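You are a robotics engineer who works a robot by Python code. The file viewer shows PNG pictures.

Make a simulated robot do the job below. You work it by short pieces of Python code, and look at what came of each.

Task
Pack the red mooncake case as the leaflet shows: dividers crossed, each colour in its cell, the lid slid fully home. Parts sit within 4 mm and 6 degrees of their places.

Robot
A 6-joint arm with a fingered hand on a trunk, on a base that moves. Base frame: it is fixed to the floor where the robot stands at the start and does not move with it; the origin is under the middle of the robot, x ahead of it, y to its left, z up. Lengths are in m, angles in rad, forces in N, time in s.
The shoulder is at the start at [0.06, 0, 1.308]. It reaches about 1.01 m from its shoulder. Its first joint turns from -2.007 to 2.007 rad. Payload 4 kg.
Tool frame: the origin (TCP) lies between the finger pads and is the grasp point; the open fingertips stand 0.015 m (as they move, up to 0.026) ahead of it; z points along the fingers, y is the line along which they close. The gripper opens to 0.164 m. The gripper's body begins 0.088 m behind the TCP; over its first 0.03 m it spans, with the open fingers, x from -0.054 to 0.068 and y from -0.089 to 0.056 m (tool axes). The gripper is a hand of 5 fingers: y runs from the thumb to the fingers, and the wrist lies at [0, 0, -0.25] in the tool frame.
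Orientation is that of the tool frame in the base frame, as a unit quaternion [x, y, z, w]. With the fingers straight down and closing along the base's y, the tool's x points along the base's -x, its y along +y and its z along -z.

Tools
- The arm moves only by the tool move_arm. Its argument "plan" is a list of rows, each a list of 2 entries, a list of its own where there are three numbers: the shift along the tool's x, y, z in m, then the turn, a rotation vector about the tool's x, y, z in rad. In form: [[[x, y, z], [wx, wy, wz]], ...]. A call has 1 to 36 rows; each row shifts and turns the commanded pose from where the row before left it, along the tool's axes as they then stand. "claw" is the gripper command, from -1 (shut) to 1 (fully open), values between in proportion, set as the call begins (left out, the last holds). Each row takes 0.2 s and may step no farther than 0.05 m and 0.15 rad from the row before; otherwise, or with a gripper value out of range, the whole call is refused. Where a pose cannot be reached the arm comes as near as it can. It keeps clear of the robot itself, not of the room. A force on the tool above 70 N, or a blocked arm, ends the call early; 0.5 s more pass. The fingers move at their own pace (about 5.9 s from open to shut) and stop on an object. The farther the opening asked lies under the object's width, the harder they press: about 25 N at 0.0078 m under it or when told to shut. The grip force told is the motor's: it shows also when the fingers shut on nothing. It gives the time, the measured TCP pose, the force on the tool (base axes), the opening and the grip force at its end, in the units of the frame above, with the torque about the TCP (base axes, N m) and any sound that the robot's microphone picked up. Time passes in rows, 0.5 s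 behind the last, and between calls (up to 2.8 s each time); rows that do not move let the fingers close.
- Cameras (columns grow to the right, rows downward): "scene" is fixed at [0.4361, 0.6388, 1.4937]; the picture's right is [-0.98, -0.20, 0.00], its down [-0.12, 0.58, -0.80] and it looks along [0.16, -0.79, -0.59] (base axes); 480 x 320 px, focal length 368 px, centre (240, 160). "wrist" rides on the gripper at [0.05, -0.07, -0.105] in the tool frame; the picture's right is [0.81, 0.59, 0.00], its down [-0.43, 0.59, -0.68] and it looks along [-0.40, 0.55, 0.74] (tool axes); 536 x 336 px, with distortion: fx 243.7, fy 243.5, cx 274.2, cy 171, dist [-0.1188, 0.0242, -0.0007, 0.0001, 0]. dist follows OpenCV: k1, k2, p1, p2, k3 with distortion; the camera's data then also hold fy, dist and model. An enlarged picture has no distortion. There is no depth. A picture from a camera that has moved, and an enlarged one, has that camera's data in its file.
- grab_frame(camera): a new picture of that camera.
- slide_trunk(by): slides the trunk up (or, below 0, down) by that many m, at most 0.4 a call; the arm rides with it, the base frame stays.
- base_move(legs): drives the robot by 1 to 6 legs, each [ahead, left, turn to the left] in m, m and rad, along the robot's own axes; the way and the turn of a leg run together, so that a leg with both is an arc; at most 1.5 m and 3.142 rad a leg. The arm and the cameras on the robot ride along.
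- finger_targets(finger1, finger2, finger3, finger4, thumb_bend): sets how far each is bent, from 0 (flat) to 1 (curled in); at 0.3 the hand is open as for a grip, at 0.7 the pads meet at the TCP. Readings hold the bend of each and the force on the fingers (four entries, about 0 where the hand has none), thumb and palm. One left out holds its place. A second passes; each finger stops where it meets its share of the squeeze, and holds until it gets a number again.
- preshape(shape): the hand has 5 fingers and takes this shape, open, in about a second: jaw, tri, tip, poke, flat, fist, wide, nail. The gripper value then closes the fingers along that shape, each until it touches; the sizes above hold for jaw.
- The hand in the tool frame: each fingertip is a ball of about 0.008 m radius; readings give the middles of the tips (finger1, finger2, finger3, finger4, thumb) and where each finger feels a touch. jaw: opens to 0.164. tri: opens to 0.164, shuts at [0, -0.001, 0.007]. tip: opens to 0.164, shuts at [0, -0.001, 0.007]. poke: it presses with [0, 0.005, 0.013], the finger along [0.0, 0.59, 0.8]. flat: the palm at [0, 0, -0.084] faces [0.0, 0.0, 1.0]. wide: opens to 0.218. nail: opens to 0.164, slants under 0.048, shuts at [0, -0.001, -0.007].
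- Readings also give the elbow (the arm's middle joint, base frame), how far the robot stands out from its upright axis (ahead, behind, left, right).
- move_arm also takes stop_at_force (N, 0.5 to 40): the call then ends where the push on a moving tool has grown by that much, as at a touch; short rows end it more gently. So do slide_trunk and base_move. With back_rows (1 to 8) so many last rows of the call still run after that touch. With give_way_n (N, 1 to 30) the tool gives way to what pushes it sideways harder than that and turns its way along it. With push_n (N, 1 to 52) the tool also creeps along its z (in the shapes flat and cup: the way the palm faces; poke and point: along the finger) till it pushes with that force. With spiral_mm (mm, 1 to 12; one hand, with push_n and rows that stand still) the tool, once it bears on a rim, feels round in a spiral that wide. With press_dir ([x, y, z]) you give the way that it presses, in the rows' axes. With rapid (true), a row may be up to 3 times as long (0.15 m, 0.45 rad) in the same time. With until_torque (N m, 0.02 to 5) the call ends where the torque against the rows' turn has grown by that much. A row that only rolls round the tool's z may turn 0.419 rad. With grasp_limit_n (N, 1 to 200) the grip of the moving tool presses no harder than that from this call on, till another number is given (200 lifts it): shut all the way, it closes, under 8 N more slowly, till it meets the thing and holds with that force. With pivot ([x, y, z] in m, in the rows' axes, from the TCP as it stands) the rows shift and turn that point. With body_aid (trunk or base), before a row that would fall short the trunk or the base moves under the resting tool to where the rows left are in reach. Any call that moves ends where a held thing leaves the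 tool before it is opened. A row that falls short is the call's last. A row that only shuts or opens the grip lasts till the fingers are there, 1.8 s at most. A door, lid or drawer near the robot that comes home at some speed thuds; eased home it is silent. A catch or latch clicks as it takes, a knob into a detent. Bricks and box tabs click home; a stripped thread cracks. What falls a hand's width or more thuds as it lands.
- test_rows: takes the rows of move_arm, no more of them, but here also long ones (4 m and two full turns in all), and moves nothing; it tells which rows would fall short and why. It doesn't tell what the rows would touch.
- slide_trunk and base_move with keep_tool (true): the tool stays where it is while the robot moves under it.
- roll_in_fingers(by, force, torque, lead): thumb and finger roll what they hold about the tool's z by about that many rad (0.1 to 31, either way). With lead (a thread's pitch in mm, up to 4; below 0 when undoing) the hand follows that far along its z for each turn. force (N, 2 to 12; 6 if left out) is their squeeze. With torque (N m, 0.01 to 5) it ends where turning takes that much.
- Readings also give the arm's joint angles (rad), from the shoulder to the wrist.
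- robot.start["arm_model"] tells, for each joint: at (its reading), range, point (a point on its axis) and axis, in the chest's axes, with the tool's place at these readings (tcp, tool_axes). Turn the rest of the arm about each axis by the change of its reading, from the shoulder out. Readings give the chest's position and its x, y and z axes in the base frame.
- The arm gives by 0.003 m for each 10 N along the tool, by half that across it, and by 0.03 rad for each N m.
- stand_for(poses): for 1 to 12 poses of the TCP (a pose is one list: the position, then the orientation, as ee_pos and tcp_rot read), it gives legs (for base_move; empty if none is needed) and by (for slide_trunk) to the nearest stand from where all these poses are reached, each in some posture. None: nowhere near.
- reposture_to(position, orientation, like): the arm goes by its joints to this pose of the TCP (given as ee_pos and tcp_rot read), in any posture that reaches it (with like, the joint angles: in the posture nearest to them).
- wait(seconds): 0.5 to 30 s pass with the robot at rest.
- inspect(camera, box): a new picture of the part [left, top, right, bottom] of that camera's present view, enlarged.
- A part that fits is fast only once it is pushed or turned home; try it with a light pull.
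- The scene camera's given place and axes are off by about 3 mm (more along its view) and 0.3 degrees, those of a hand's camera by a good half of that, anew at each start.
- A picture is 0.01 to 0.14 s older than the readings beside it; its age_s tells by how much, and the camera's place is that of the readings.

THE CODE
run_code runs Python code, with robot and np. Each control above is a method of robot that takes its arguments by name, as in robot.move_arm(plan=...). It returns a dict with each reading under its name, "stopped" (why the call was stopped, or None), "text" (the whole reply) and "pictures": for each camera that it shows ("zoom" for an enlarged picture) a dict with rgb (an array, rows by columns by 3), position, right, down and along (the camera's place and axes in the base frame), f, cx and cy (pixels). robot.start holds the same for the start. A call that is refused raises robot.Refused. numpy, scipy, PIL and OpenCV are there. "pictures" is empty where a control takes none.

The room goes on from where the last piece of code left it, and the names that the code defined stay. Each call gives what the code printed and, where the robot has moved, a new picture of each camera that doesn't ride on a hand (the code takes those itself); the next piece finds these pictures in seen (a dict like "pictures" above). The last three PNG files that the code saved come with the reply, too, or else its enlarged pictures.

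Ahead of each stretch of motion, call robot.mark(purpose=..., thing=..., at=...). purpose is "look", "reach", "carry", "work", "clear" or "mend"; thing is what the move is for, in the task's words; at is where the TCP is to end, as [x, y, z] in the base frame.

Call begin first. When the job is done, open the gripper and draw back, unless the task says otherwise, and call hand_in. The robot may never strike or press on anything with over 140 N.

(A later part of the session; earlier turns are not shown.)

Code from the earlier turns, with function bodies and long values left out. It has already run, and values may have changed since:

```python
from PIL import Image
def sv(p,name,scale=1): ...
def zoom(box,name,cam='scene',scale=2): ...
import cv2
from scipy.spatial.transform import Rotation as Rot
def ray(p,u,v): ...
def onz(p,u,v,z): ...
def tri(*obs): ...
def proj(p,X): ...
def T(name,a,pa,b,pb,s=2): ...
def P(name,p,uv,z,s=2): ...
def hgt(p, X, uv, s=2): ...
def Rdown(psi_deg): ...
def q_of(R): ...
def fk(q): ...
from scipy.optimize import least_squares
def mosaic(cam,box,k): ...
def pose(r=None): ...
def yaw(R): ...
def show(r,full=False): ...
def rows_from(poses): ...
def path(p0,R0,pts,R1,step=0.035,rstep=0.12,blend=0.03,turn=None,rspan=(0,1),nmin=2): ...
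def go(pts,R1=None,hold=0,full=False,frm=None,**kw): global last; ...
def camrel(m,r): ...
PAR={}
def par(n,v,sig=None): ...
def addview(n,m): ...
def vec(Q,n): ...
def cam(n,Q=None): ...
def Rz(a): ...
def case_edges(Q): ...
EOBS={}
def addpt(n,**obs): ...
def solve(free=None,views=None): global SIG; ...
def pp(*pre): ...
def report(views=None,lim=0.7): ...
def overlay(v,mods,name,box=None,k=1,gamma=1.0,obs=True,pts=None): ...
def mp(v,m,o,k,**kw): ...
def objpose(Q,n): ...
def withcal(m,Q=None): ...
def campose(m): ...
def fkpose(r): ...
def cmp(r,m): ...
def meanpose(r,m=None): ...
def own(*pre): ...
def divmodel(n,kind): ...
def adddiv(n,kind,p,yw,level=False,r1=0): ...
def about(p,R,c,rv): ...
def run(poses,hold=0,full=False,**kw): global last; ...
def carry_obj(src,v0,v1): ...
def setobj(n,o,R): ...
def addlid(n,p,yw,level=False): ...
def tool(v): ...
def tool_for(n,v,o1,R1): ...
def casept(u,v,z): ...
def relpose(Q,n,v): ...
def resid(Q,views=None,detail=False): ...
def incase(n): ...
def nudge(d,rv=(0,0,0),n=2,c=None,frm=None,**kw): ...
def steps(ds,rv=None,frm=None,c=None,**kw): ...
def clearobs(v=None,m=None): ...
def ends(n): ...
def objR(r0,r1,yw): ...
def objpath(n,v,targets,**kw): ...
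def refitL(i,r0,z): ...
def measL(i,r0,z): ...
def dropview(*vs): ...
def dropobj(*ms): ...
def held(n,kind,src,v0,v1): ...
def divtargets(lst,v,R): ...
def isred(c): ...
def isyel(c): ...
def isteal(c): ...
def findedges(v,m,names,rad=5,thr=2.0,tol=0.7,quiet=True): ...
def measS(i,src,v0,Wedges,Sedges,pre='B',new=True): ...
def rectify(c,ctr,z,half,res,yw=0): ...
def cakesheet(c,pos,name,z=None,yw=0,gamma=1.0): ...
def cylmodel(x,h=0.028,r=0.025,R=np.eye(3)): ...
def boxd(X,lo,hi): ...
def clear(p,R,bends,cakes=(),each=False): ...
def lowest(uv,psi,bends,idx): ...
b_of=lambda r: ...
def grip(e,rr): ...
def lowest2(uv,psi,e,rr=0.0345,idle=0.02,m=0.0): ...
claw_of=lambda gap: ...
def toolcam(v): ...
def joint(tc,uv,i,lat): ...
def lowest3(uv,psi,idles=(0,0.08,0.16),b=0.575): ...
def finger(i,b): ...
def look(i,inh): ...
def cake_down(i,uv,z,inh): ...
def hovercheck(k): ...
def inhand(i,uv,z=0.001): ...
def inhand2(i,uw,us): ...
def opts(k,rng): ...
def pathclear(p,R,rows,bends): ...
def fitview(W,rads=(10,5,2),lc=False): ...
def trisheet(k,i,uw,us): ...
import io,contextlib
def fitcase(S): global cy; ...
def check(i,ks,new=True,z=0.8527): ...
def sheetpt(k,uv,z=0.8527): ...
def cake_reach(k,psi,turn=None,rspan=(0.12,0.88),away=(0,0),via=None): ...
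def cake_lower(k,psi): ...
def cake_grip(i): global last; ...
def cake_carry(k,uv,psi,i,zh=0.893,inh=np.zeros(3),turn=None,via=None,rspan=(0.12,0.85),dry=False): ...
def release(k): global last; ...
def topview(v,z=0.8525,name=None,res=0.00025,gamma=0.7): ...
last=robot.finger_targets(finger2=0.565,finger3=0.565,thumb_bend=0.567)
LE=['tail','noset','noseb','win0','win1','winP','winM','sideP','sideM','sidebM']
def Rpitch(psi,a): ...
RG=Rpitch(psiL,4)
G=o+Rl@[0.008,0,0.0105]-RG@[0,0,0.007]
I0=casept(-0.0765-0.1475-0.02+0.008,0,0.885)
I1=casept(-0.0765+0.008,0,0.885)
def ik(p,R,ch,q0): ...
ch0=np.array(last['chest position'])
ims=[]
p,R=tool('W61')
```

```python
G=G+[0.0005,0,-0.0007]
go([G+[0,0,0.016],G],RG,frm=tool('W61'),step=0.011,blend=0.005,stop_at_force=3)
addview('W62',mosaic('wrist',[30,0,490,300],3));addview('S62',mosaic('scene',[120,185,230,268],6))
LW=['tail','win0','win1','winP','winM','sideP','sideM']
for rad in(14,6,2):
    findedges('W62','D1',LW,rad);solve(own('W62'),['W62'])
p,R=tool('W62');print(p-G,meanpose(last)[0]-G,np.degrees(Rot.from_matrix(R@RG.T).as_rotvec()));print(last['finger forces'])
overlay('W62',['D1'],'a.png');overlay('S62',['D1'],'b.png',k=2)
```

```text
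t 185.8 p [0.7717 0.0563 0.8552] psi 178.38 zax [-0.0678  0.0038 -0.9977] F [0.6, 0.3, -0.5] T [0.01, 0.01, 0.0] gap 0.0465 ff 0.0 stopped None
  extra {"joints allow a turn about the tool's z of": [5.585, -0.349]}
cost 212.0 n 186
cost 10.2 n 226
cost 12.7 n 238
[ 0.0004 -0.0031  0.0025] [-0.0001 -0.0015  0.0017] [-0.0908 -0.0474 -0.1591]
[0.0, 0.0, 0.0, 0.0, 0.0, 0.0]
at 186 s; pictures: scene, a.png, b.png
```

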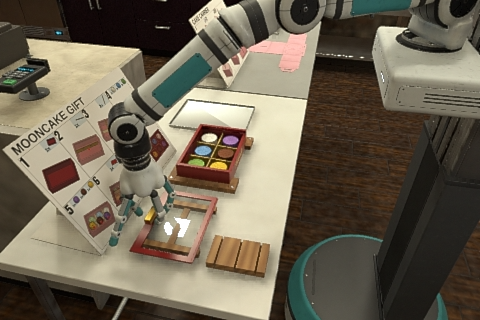

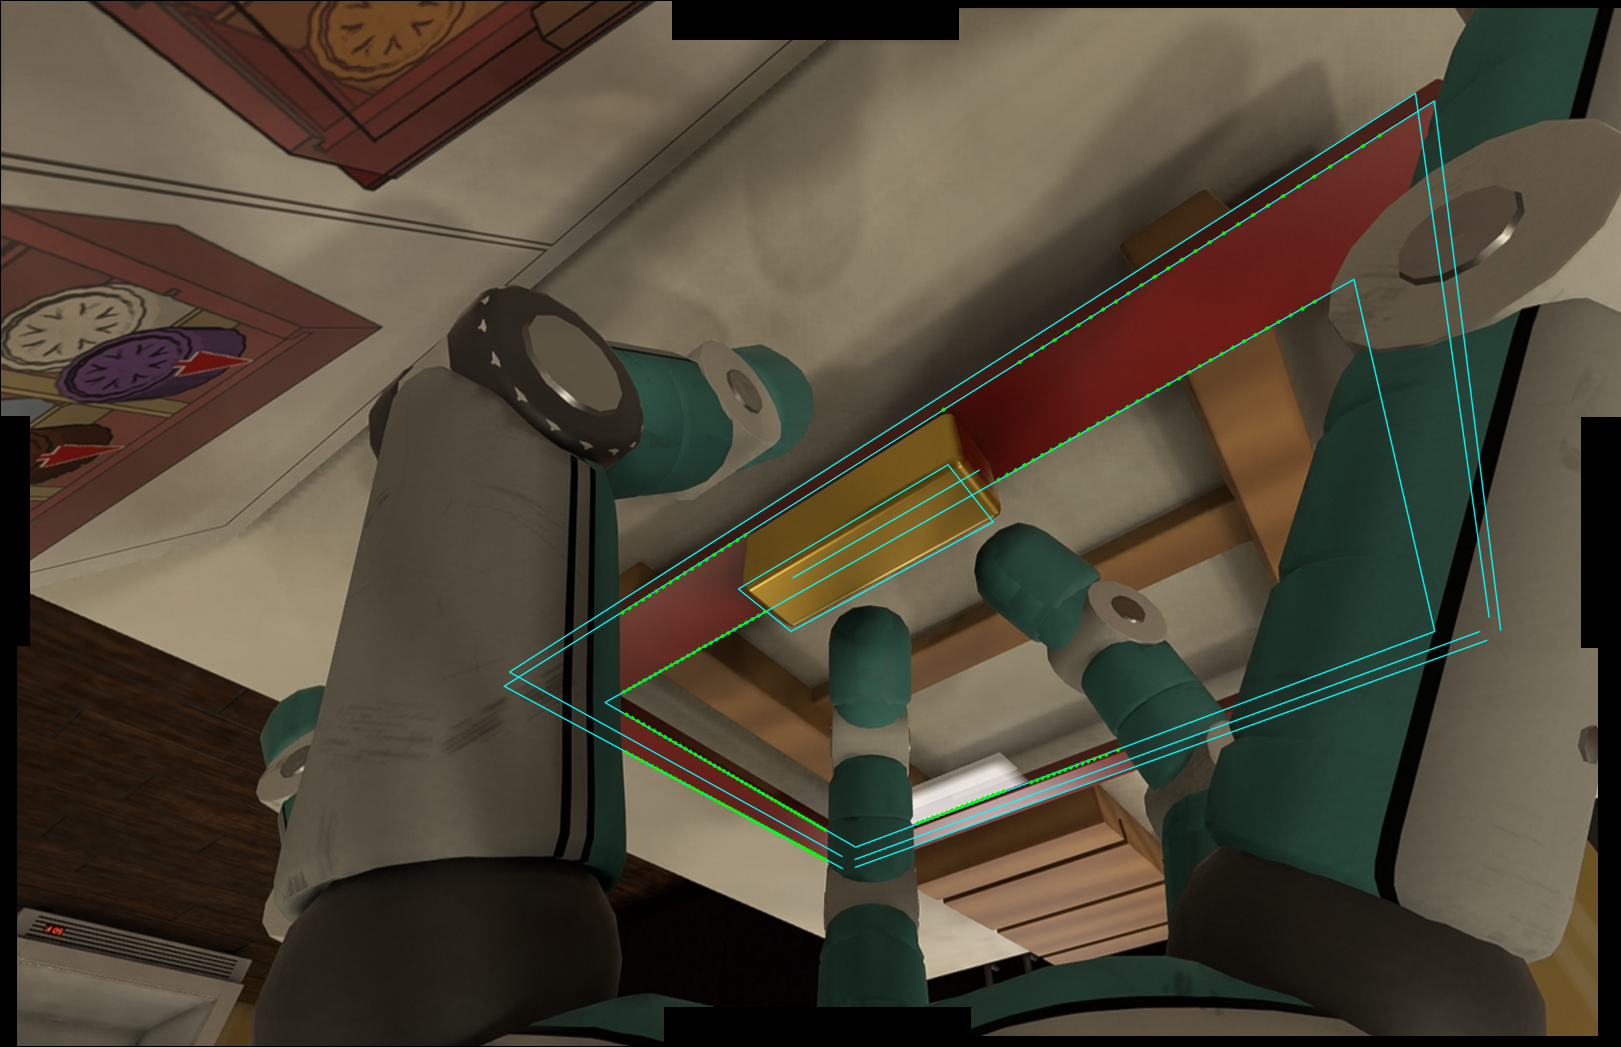

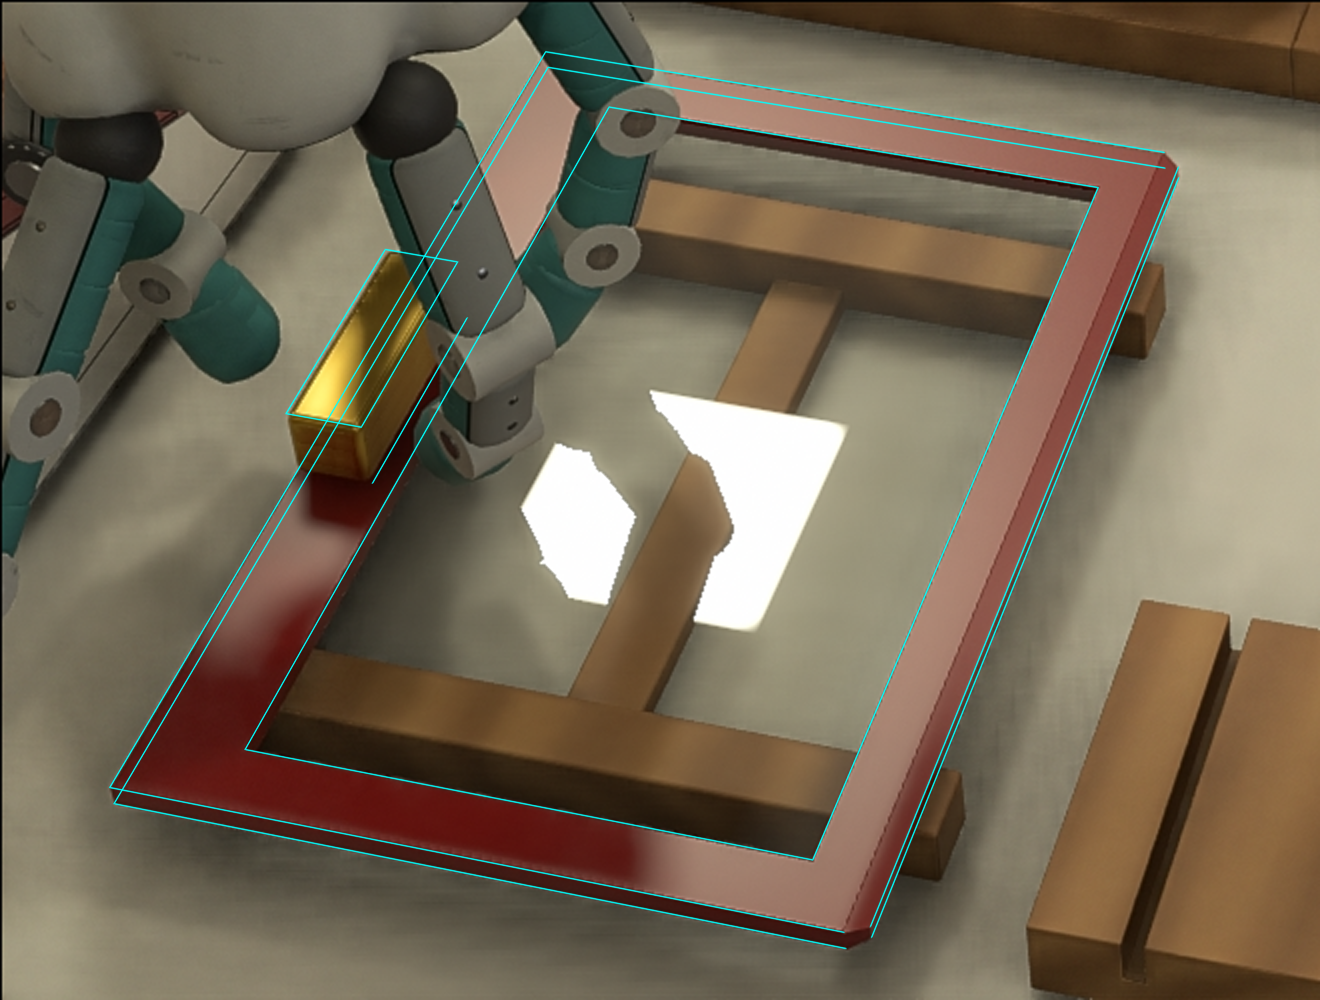

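```python
def fitto(W,m,edges,rads=(8,4,2),n=8,free=None):
    best=None;rs=np.random.RandomState(1);free=free or own(W);base={k:PAR[k] for k in PAR if free(k)}
    for t in range(n):
        clearobs(W,m)
        for k in base: PAR[k]=base[k]+(t>0)*rs.randn()*(0.0007 if k[-2] in 'tp' else 0.001)
        with contextlib.redirect_stdout(io.StringIO()):
            for rad in rads: findedges(W,m,edges,rad);solve(free,[W])
        r=np.concatenate(list(resid(PAR,[W],True).values()));sc=(np.abs(r)<1.0).sum()
        print(sc,np.round(1e3*(tool(W)[0]-G),1))
        if best is None or sc>best[0]: best=(sc,{k:PAR[k] for k in base},{k:x for k,x in EOBS.items() if k[0]==W and k[1]==m})
    clearobs(W,m);PAR.update(best[1]);EOBS.update(best[2])
for k in PAR:
    if k.startswith('W62_'): PAR[k]=0.
fitto('W62','D1',LW+['tailb'],rads=(5,3,2))
overlay('W62',['D1'],'a.png',box=(560,60,1460,900),k=1,gamma=0.7)
```

```text
283 [ 0.3 -3.1  2.5]
175 [-3.4 -0.5  0.5]
180 [-3.2 -1.   0.9]
268 [-0.6 -1.   0.9]
285 [ 0.4 -3.1  2.5]
283 [ 0.3 -3.1  2.5]
175 [-3.4 -0.5  0.5]
283 [ 0.3 -3.1  2.5]
at 186 s; pictures: a.png
```

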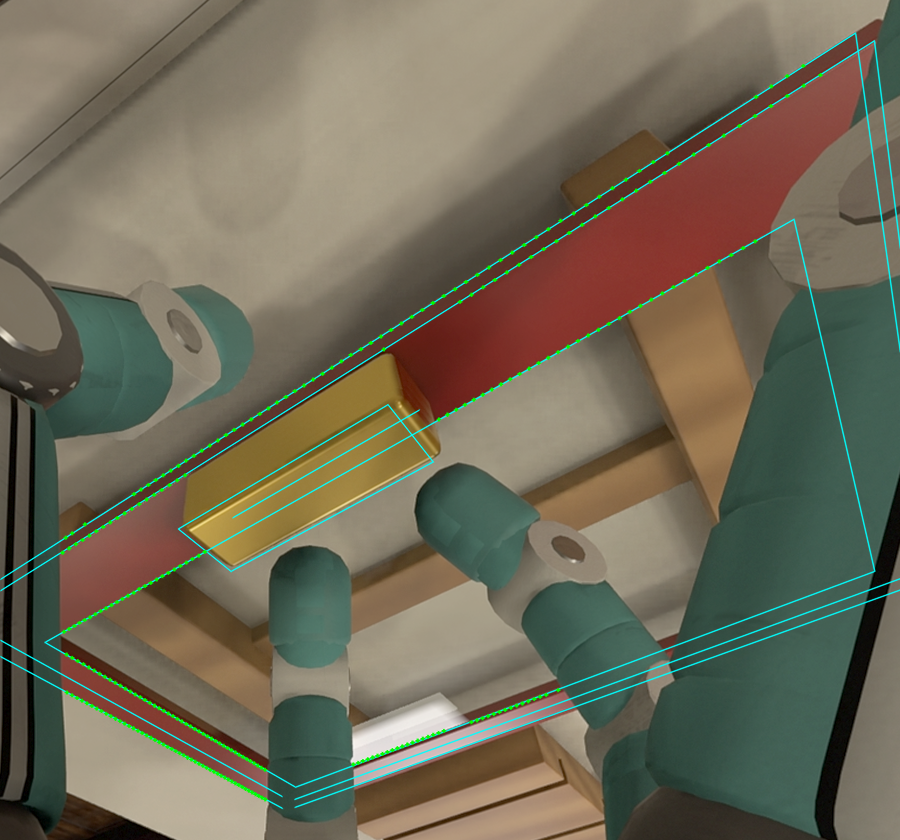

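```python
mp('W62','D1',(560,60),1,tailb1=(878,18))
for k in PAR:
    if k.startswith('W62_'): PAR[k]=0.
clearobs('W62','D1')
mp('W62','D1',(560,60),1,tailb1=(878,18))
for rad in(8,3):
    findedges('W62','D1',['win0','tailb'],rad);solve(own('W62'),['W62'])
for rad in(4,2):
    findedges('W62','D1',LW+['tailb'],rad);solve(own('W62'),['W62']);print(np.round(1e3*(tool('W62')[0]-G),1))
findedges('W61','D1',['tailb'],2)
for k,r in resid(PAR,['W61','W62','S60'],True).items(): print(k,len(r),np.round(r.mean(),2),np.round(r.std(),2))
overlay('W62',['D1'],'a.png',box=(560,60,1460,900),k=1,gamma=0.7)
overlay('W62',['D1'],'b.png',box=(600,680,1150,900),k=3,gamma=0.7)
```

```text
cost 5.4 n 127
cost 5.7 n 127
cost 47.6 n 290
[-0.6 -0.9  0.9]
cost 44.9 n 295
[-0.6 -0.9  0.8]
('S60', 'D1', 'tail') 21 -0.1 0.11
('S60', 'D1', 'noset') 26 0.44 0.24
('S60', 'D1', 'noseb') 57 0.15 0.19
('S60', 'D1', 'win0') 60 -0.81 0.29
('S60', 'D1', 'win1') 21 0.26 0.36
('S60', 'D1', 'winP') 45 -0.08 0.05
('S60', 'D1', 'winM') 4 0.45 0.03
('S60', 'D1', 'sideP') 20 0.17 0.1
('S60', 'D1', 'sideM') 70 -0.51 0.03
('S60', 'D1', 'sidebM') 70 0.04 0.11
('W61', 'D1', 'tail') 38 0.74 0.18
('W61', 'D1', 'win0') 51 -1.08 0.23
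('W61', 'D1', 'win1') 46 0.36 0.22
('W61', 'D1', 'winP') 9 -0.53 0.05
('W61', 'D1', 'winM') 45 0.21 0.11
('W61', 'D1', 'sideP') 17 0.41 0.09
('W61', 'D1', 'sideM') 51 -0.1 0.06
('W62', 'D1', 'tail') 49 0.54 0.51
('W62', 'D1', 'win0') 57 -0.51 0.41
('W62', 'D1', 'win1') 27 -1.32 0.77
('W62', 'D1', 'winM') 45 0.35 0.44
('W62', 'D1', 'sideM') 49 0.36 0.35
('W62', 'D1', 'tailb') 60 0.6 0.29
('W61', 'D1', 'tailb') 57 -0.04 0.28
('pt', 'W62', 'D1', 'tailb', 1) 2 0.1 0.78
at 186 s; pictures: a.png, b.png
```

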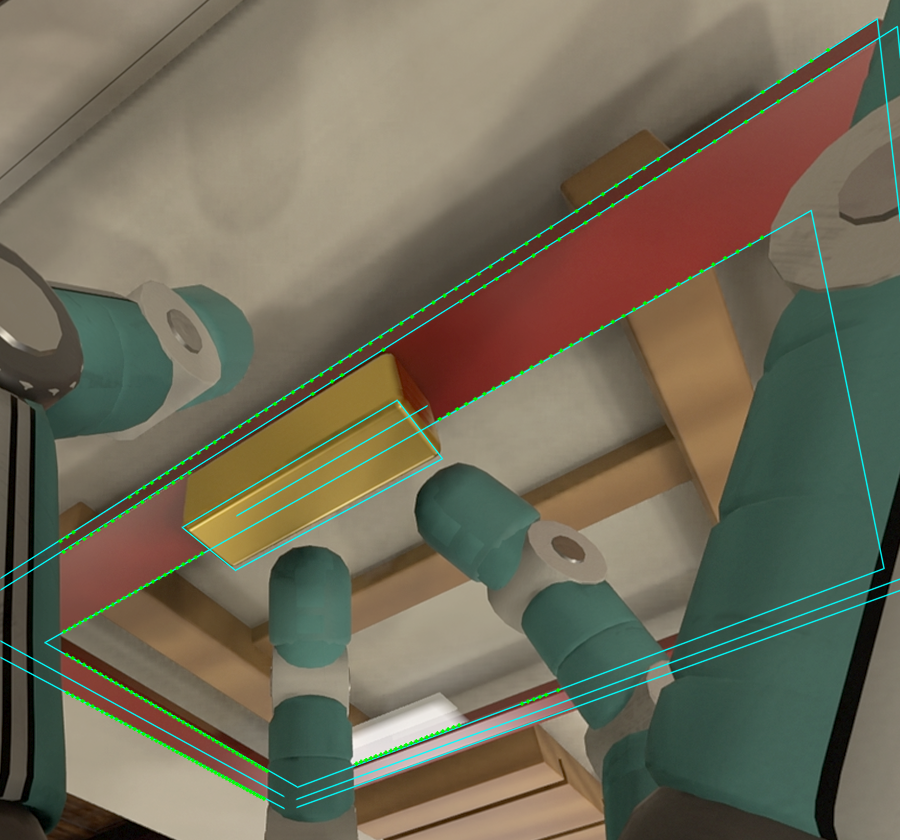

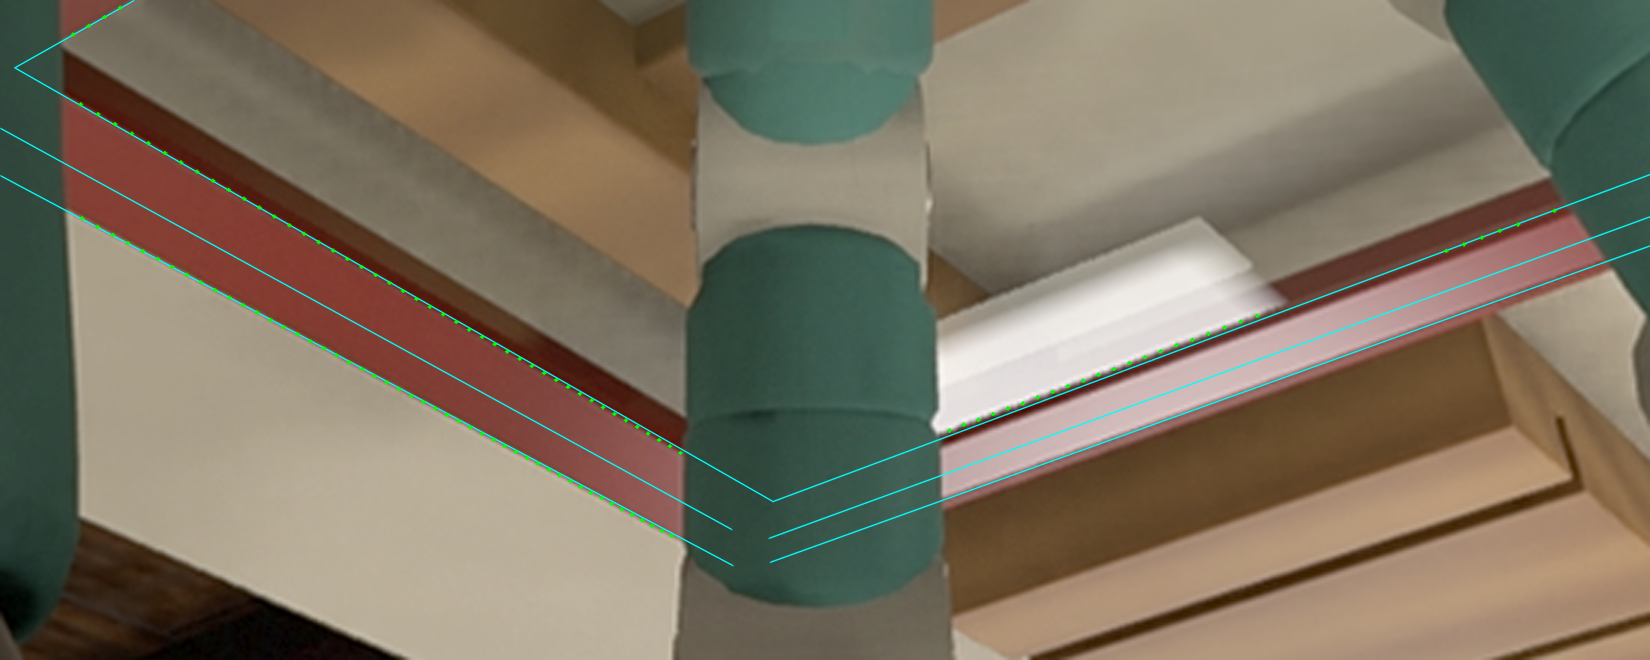

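```python
p,R=tool('W62')
run([(p,R),(G+[-0.0005,0,0],RG)],hold=7,claw=-1,grasp_limit_n=22,full=True)
print(last['text'])
def lidviews(i,sbox=[120,185,230,268],k=6):
    addview(f'W{i}',mosaic('wrist',[30,0,536,320],3));addview(f'S{i}',mosaic('scene',sbox,k))
lidviews(63)
overlay('W63',['D1'],'a.png');overlay('S63',['D1'],'b.png',k=2)
```

```text
t 187.9 p [0.7722 0.0572 0.8552] psi 178.46 zax [-0.065   0.0009 -0.9979] F [0.8, 0.6, -0.1] T [-0.02, -0.02, -0.01] gap 0.0176 ff 21.5 stopped None
  bend [0.17, 0.67, 0.68, 0.16, 0.66] forces [0.0, 12.9, 10.4, 0.0, 20.0, 0.1] 
  tips [[0.1004, -0.0319, -0.0016], [0.0073, 0.0124, 0.0049], [-0.0071, 0.0128, 0.0052], [-0.1014, -0.0324, -0.0004], [-0.0001, -0.0131, 0.0048]] 
  q [-0.513, 1.447, 0.0, 0.752, 0.04, 0.997, -2.628]
  extra {'mean force': [-0.04, 0.2, 0.29], 'touch': [None, [0.007, 0.0077, 0.0061], [-0.0058, 0.0078, 0.005], None, [0.0, -0.0077, 0.0058]], "joints allow a turn about the tool's z of": [5.585, -0.349]}
time: 187.9
ee_pos: [0.7722, 0.0572, 0.8552]
tcp_rot: [-0.697, 0.716, 0.023, -0.023]
force: [0.8, 0.6, -0.1]
mean force: [-0.04, 0.2, 0.29]
ft_torque: [-0.02, -0.02, -0.01]
finger_gap: 0.0176
finger_force: 21.5
shape: tri
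bend: [0.17, 0.67, 0.68, 0.16, 0.66]
finger forces: [0.0, 12.9, 10.4, 0.0, 20.0, 0.1]
fingertips: [[0.1004, -0.0319, -0.0016], [0.0073, 0.0124, 0.0049], [-0.0071, 0.0128, 0.0052], [-0.1014, -0.0324, -0.0004], [-0.0001, -0.0131, 0.0048]]
touch: [-, [0.007, 0.0077, 0.0061], [-0.0058, 0.0078, 0.005], -, [0.0, -0.0077, 0.0058]]
joint angles: [-0.513, 1.447, 0.0, 0.752, 0.04, 0.997, -2.628]
elbow: [0.4809, -0.1167, 1.3099]
joints allow a turn about the tool's z of: [5.585, -0.349]
trunk travel left (down, up): [-0.836, 0.154]
robot x, y, heading: [0.1091, -0.2872, -0.006]
stands out: [0.763, 0.344, 0.462, 0.308]
chest position: [0.1129, -0.2857, 1.3071]
chest axes: [[1.0, -0.0042, -0.0022], [0.0042, 1.0, -0.0023], [0.0022, 0.0023, 1.0]]
at 188 s; pictures: scene, a.png, b.png
```

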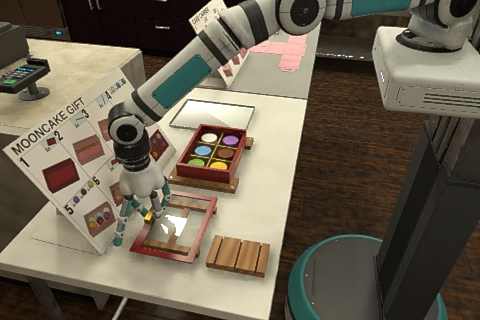

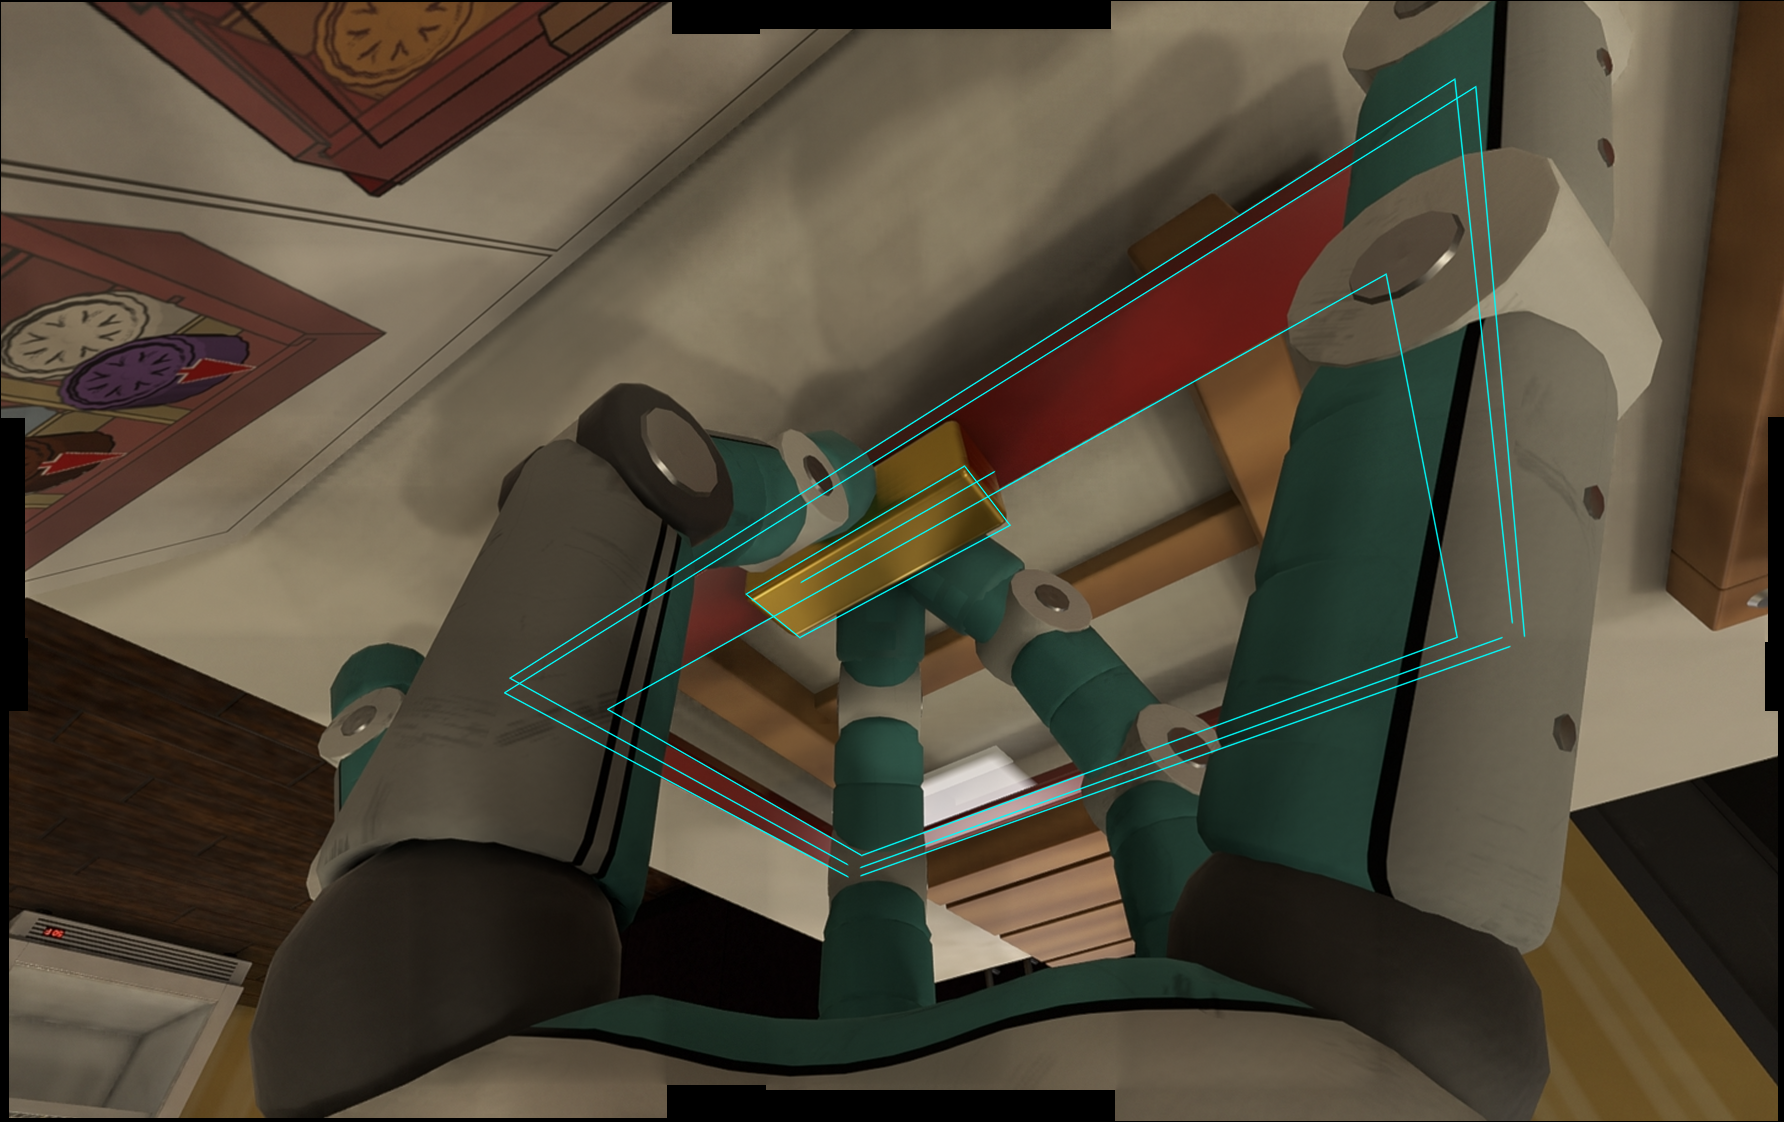

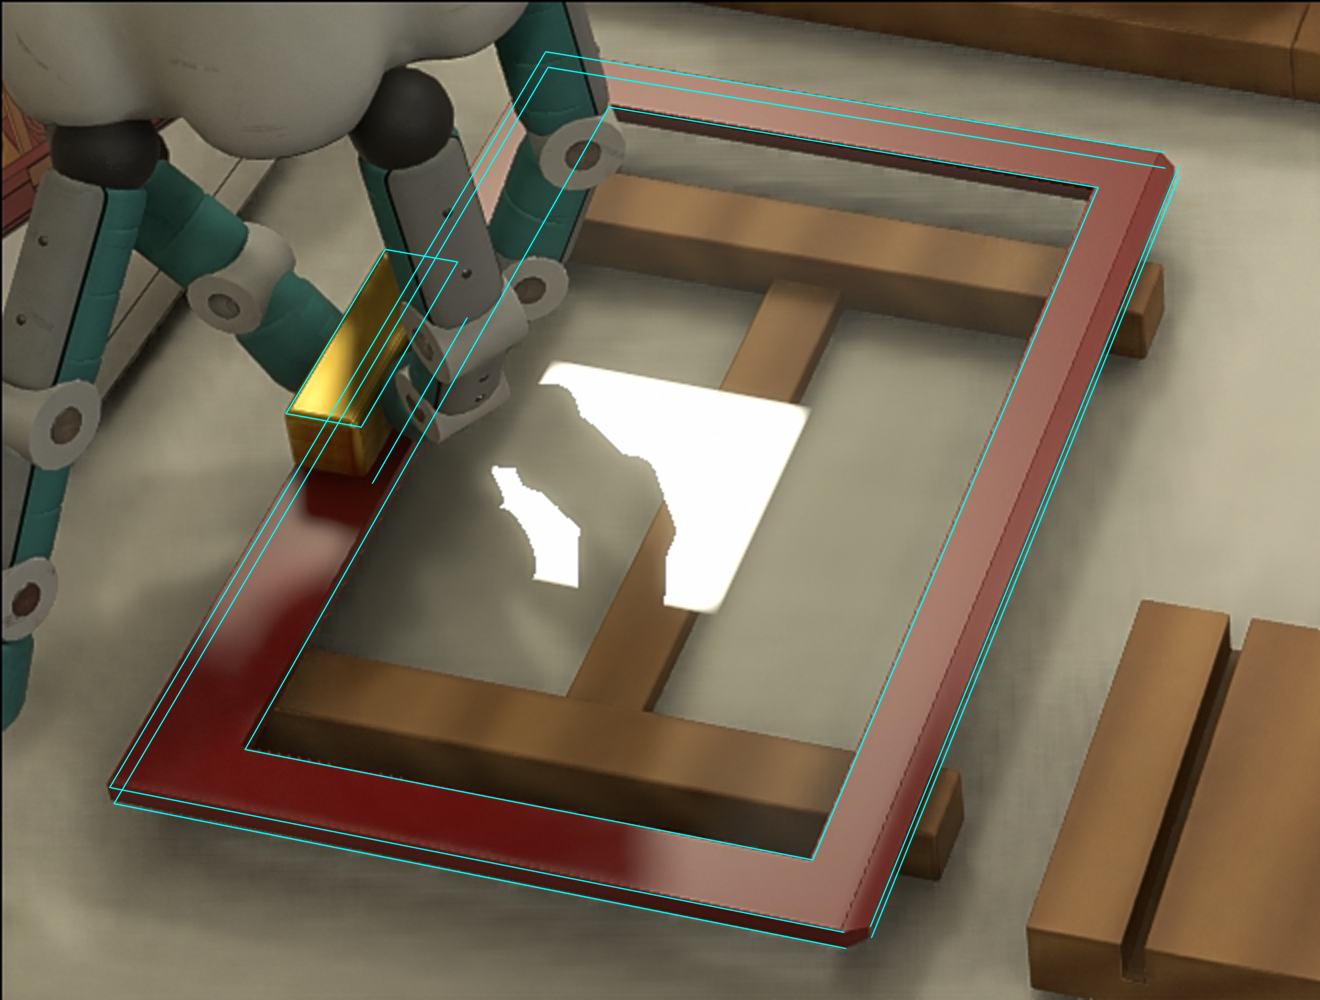

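```python
robot.mark(purpose='carry',thing='lid',at=list(map(float,I0)))
p,R=meanpose(last)
go([p+[0,0,0.03],p+[-0.012,0,0.08]],R,frm=(p,R),step=0.016,hold=2,full=True)
lidviews(64,[112,160,232,250])
addlid('D64',*[objpose(PAR,'D1')[0],PAR['D1_r2']]);setobj('D64',*carry_obj('D1','W63','W64'))
overlay('W64',['D64'],'a.png');overlay('S64',['D64'],'b.png',k=2)
```

```text
t 190.1 p [0.7594 0.0563 0.9349] psi 178.38 zax [-0.065   0.0009 -0.9979] F [0.3, 0.2, -1.1] T [0.01, -0.04, -0.01] gap 0.0177 ff 22.1 stopped None
  bend [0.27, 0.68, 0.68, 0.27, 0.66] forces [0.0, 11.8, 11.1, 0.0, 22.4, 0.1] 
  tips [[0.089, -0.0296, 0.0045], [0.0066, 0.0117, 0.005], [-0.008, 0.0113, 0.0052], [-0.0891, -0.0292, 0.0054], [0.0002, -0.0148, 0.0043]] 
  q [-0.52, 1.215, 0.0, 0.988, 0.042, 0.993, -2.621]
  extra {'mean force': [0.33, 0.12, -1.22], 'touch': [None, [0.007, 0.0072, 0.0052], [-0.0078, 0.007, 0.0054], None, [-0.0006, -0.0096, 0.0059]], "joints allow a turn about the tool's z of": [5.585, -0.349]}
at 190 s; pictures: scene, a.png, b.png
```

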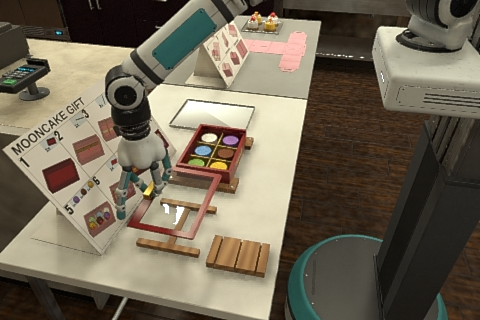

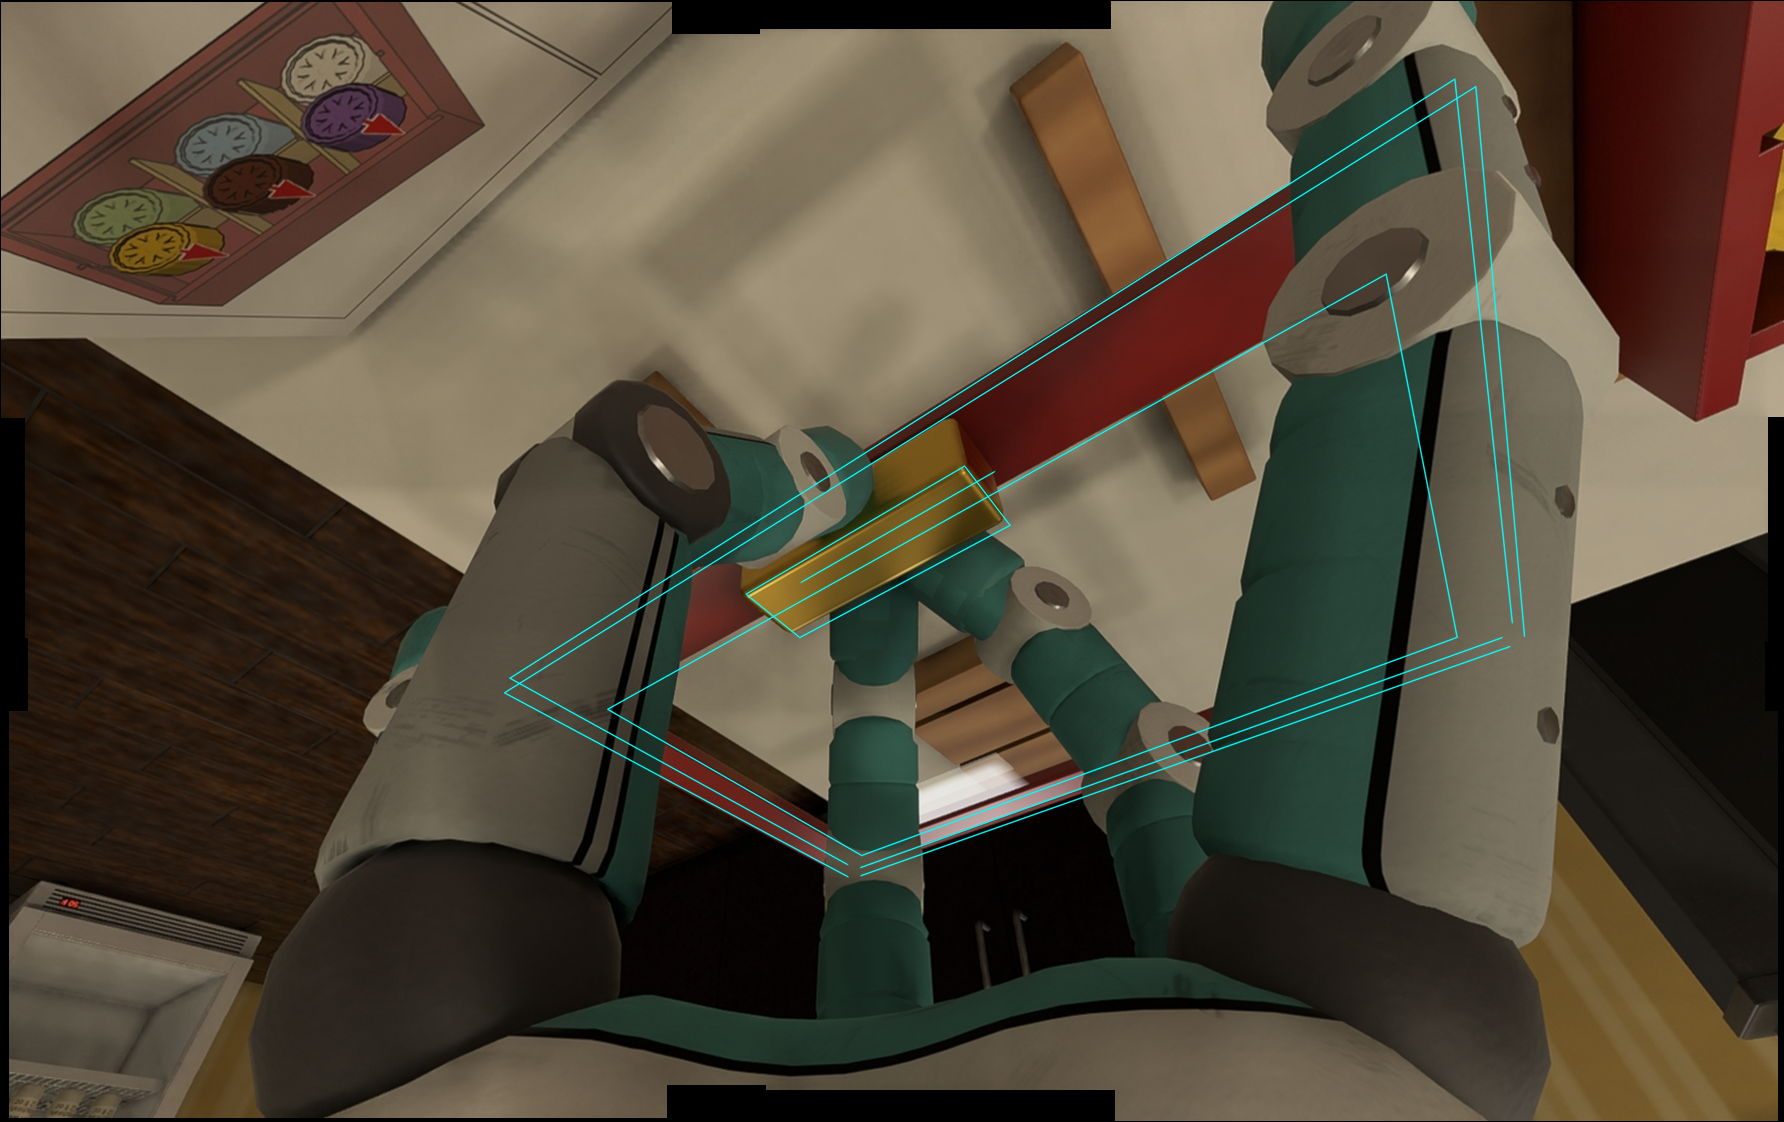

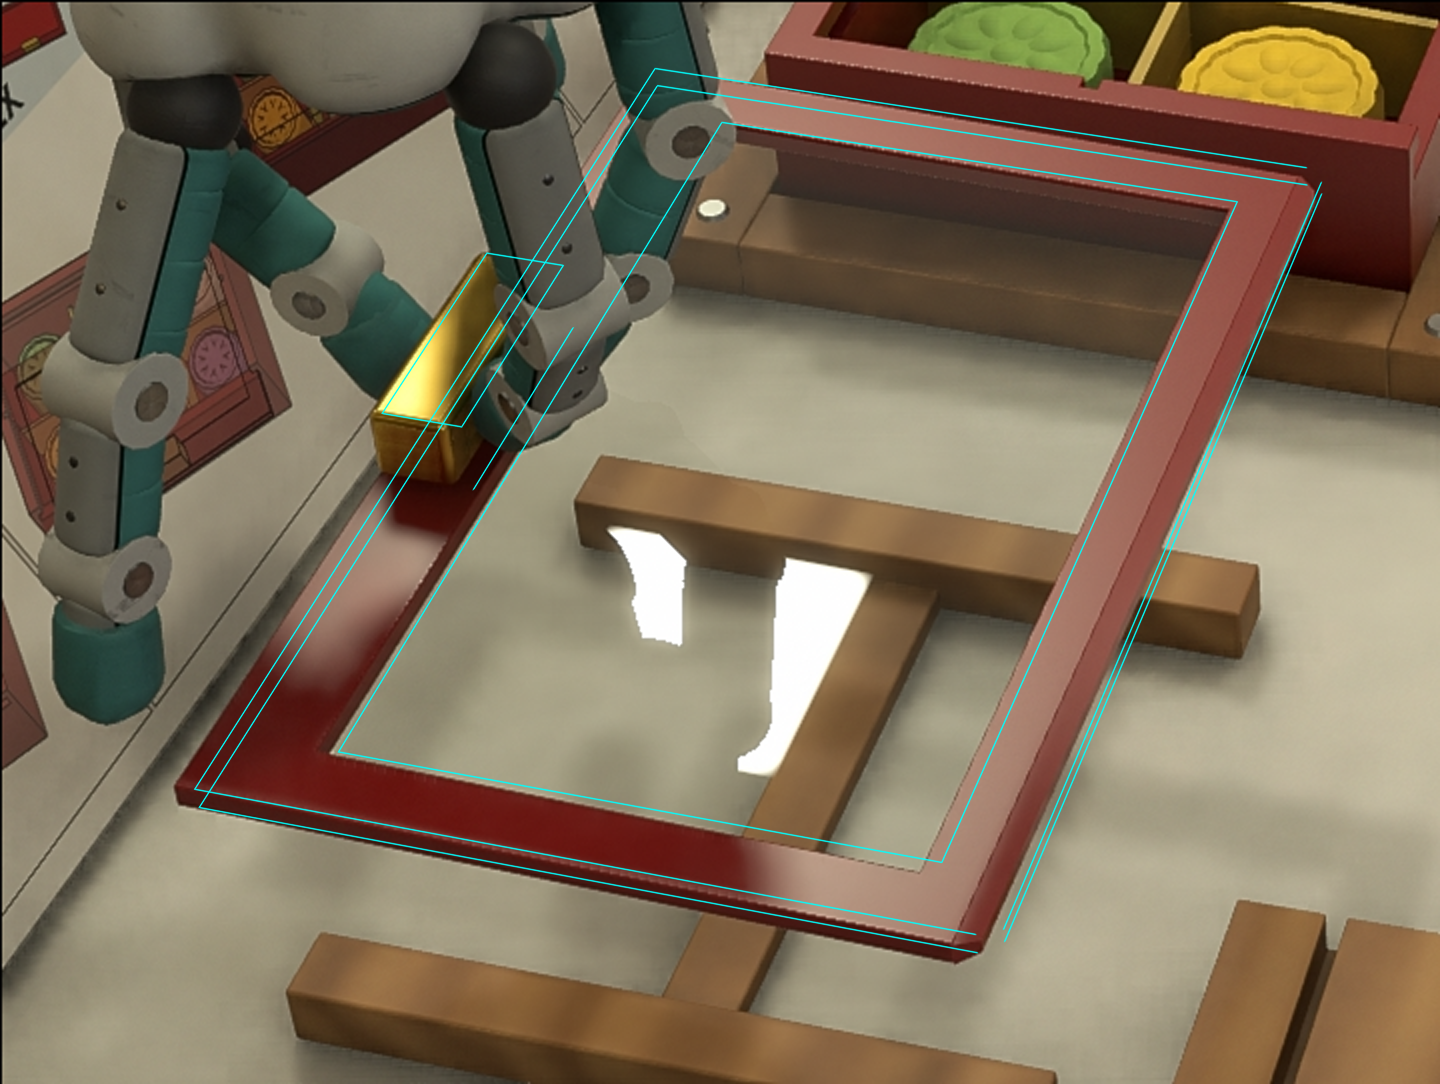

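```python
mp('S64','D64',(0,0),2,tail0=(176,786),sideM1=(952,943),sideP1=(1299,177),win10=(919,872),win11=(1229,211),win00=(321,751))
solve(own('D64'),['S64'])
for rad in(3,2):
    findedges('S64','D64',LE,rad);solve(own('D64'),['S64'])
LWH=['tail','tailb','win0','winM','sideM','noset']
for rad in(6,3,2):
    findedges('W64','D64',LWH if rad<5 else ['tailb','win0','sideM'],rad);solve(own('D64','W64'),['S64','W64'])
for k,r in resid(PAR,['W64','S64'],True).items(): print(k,len(r),np.round(r.mean(),2),np.round(r.std(),2))
def lidrep(n,W):
    o,R=objpose(PAR,n);p,Rt=tool(W)
    print('origin',np.round(o,4),'roll,pitch(nose down +),yaw',np.round(np.degrees([PAR[n+'_r0'],PAR[n+'_r1'],PAR[n+'_r2']]),2))
    print('in tool',np.round(1e3*Rt.T@(o-p),1),'nose dir',np.round(Rt.T@R[:,0],4),'side dir',np.round(Rt.T@R[:,1],4),'tool-read',np.round(1e3*(p-meanpose(last)[0]),1))
lidrep('D64','W64')
overlay('W64',['D64'],'a.png');overlay('S64',['D64'],'b.png',k=2)
```

```text
cost 3.4 n 18
cost 23.5 n 442
cost 19.4 n 464
cost 25.2 n 578
cost 29.5 n 668
cost 29.3 n 676
('S64', 'D64', 'tail') 14 0.12 0.19
('S64', 'D64', 'noset') 6 0.35 0.11
('S64', 'D64', 'noseb') 77 0.21 0.12
('S64', 'D64', 'win0') 26 -0.79 0.43
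('S64', 'D64', 'win1') 33 -0.05 0.26
('S64', 'D64', 'winP') 47 -0.27 0.08
('S64', 'D64', 'winM') 43 0.63 0.17
('S64', 'D64', 'sideP') 52 0.09 0.12
('S64', 'D64', 'sideM') 74 -0.53 0.16
('S64', 'D64', 'sidebM') 74 0.12 0.11
('W64', 'D64', 'tail') 27 0.19 0.34
('W64', 'D64', 'tailb') 36 0.01 0.15
('W64', 'D64', 'win0') 40 -0.17 0.21
('W64', 'D64', 'winM') 38 -0.3 0.36
('W64', 'D64', 'sideM') 37 0.38 0.15
('W64', 'D64', 'noset') 28 -0.13 0.05
('pt', 'S64', 'D64', 'tail', 0) 2 -0.65 0.55
('pt', 'S64', 'D64', 'sideM', 1) 2 0.71 0.33
('pt', 'S64', 'D64', 'sideP', 1) 2 0.19 0.27
('pt', 'S64', 'D64', 'win1', 0) 2 0.23 0.33
('pt', 'S64', 'D64', 'win1', 1) 2 -0.08 0.39
('pt', 'S64', 'D64', 'win0', 0) 2 -0.81 0.54
origin [0.7686 0.0567 0.9186] roll,pitch(nose down +),yaw [  0.02   0.75 177.89]
in tool [-2.2 -9.  15.9] nose dir [-0.0099  0.9968  0.0795] side dir [0.9999 0.0098 0.0023] tool-read [ 1.6 -1.8  0.2]
at 190 s; pictures: a.png, b.png
```

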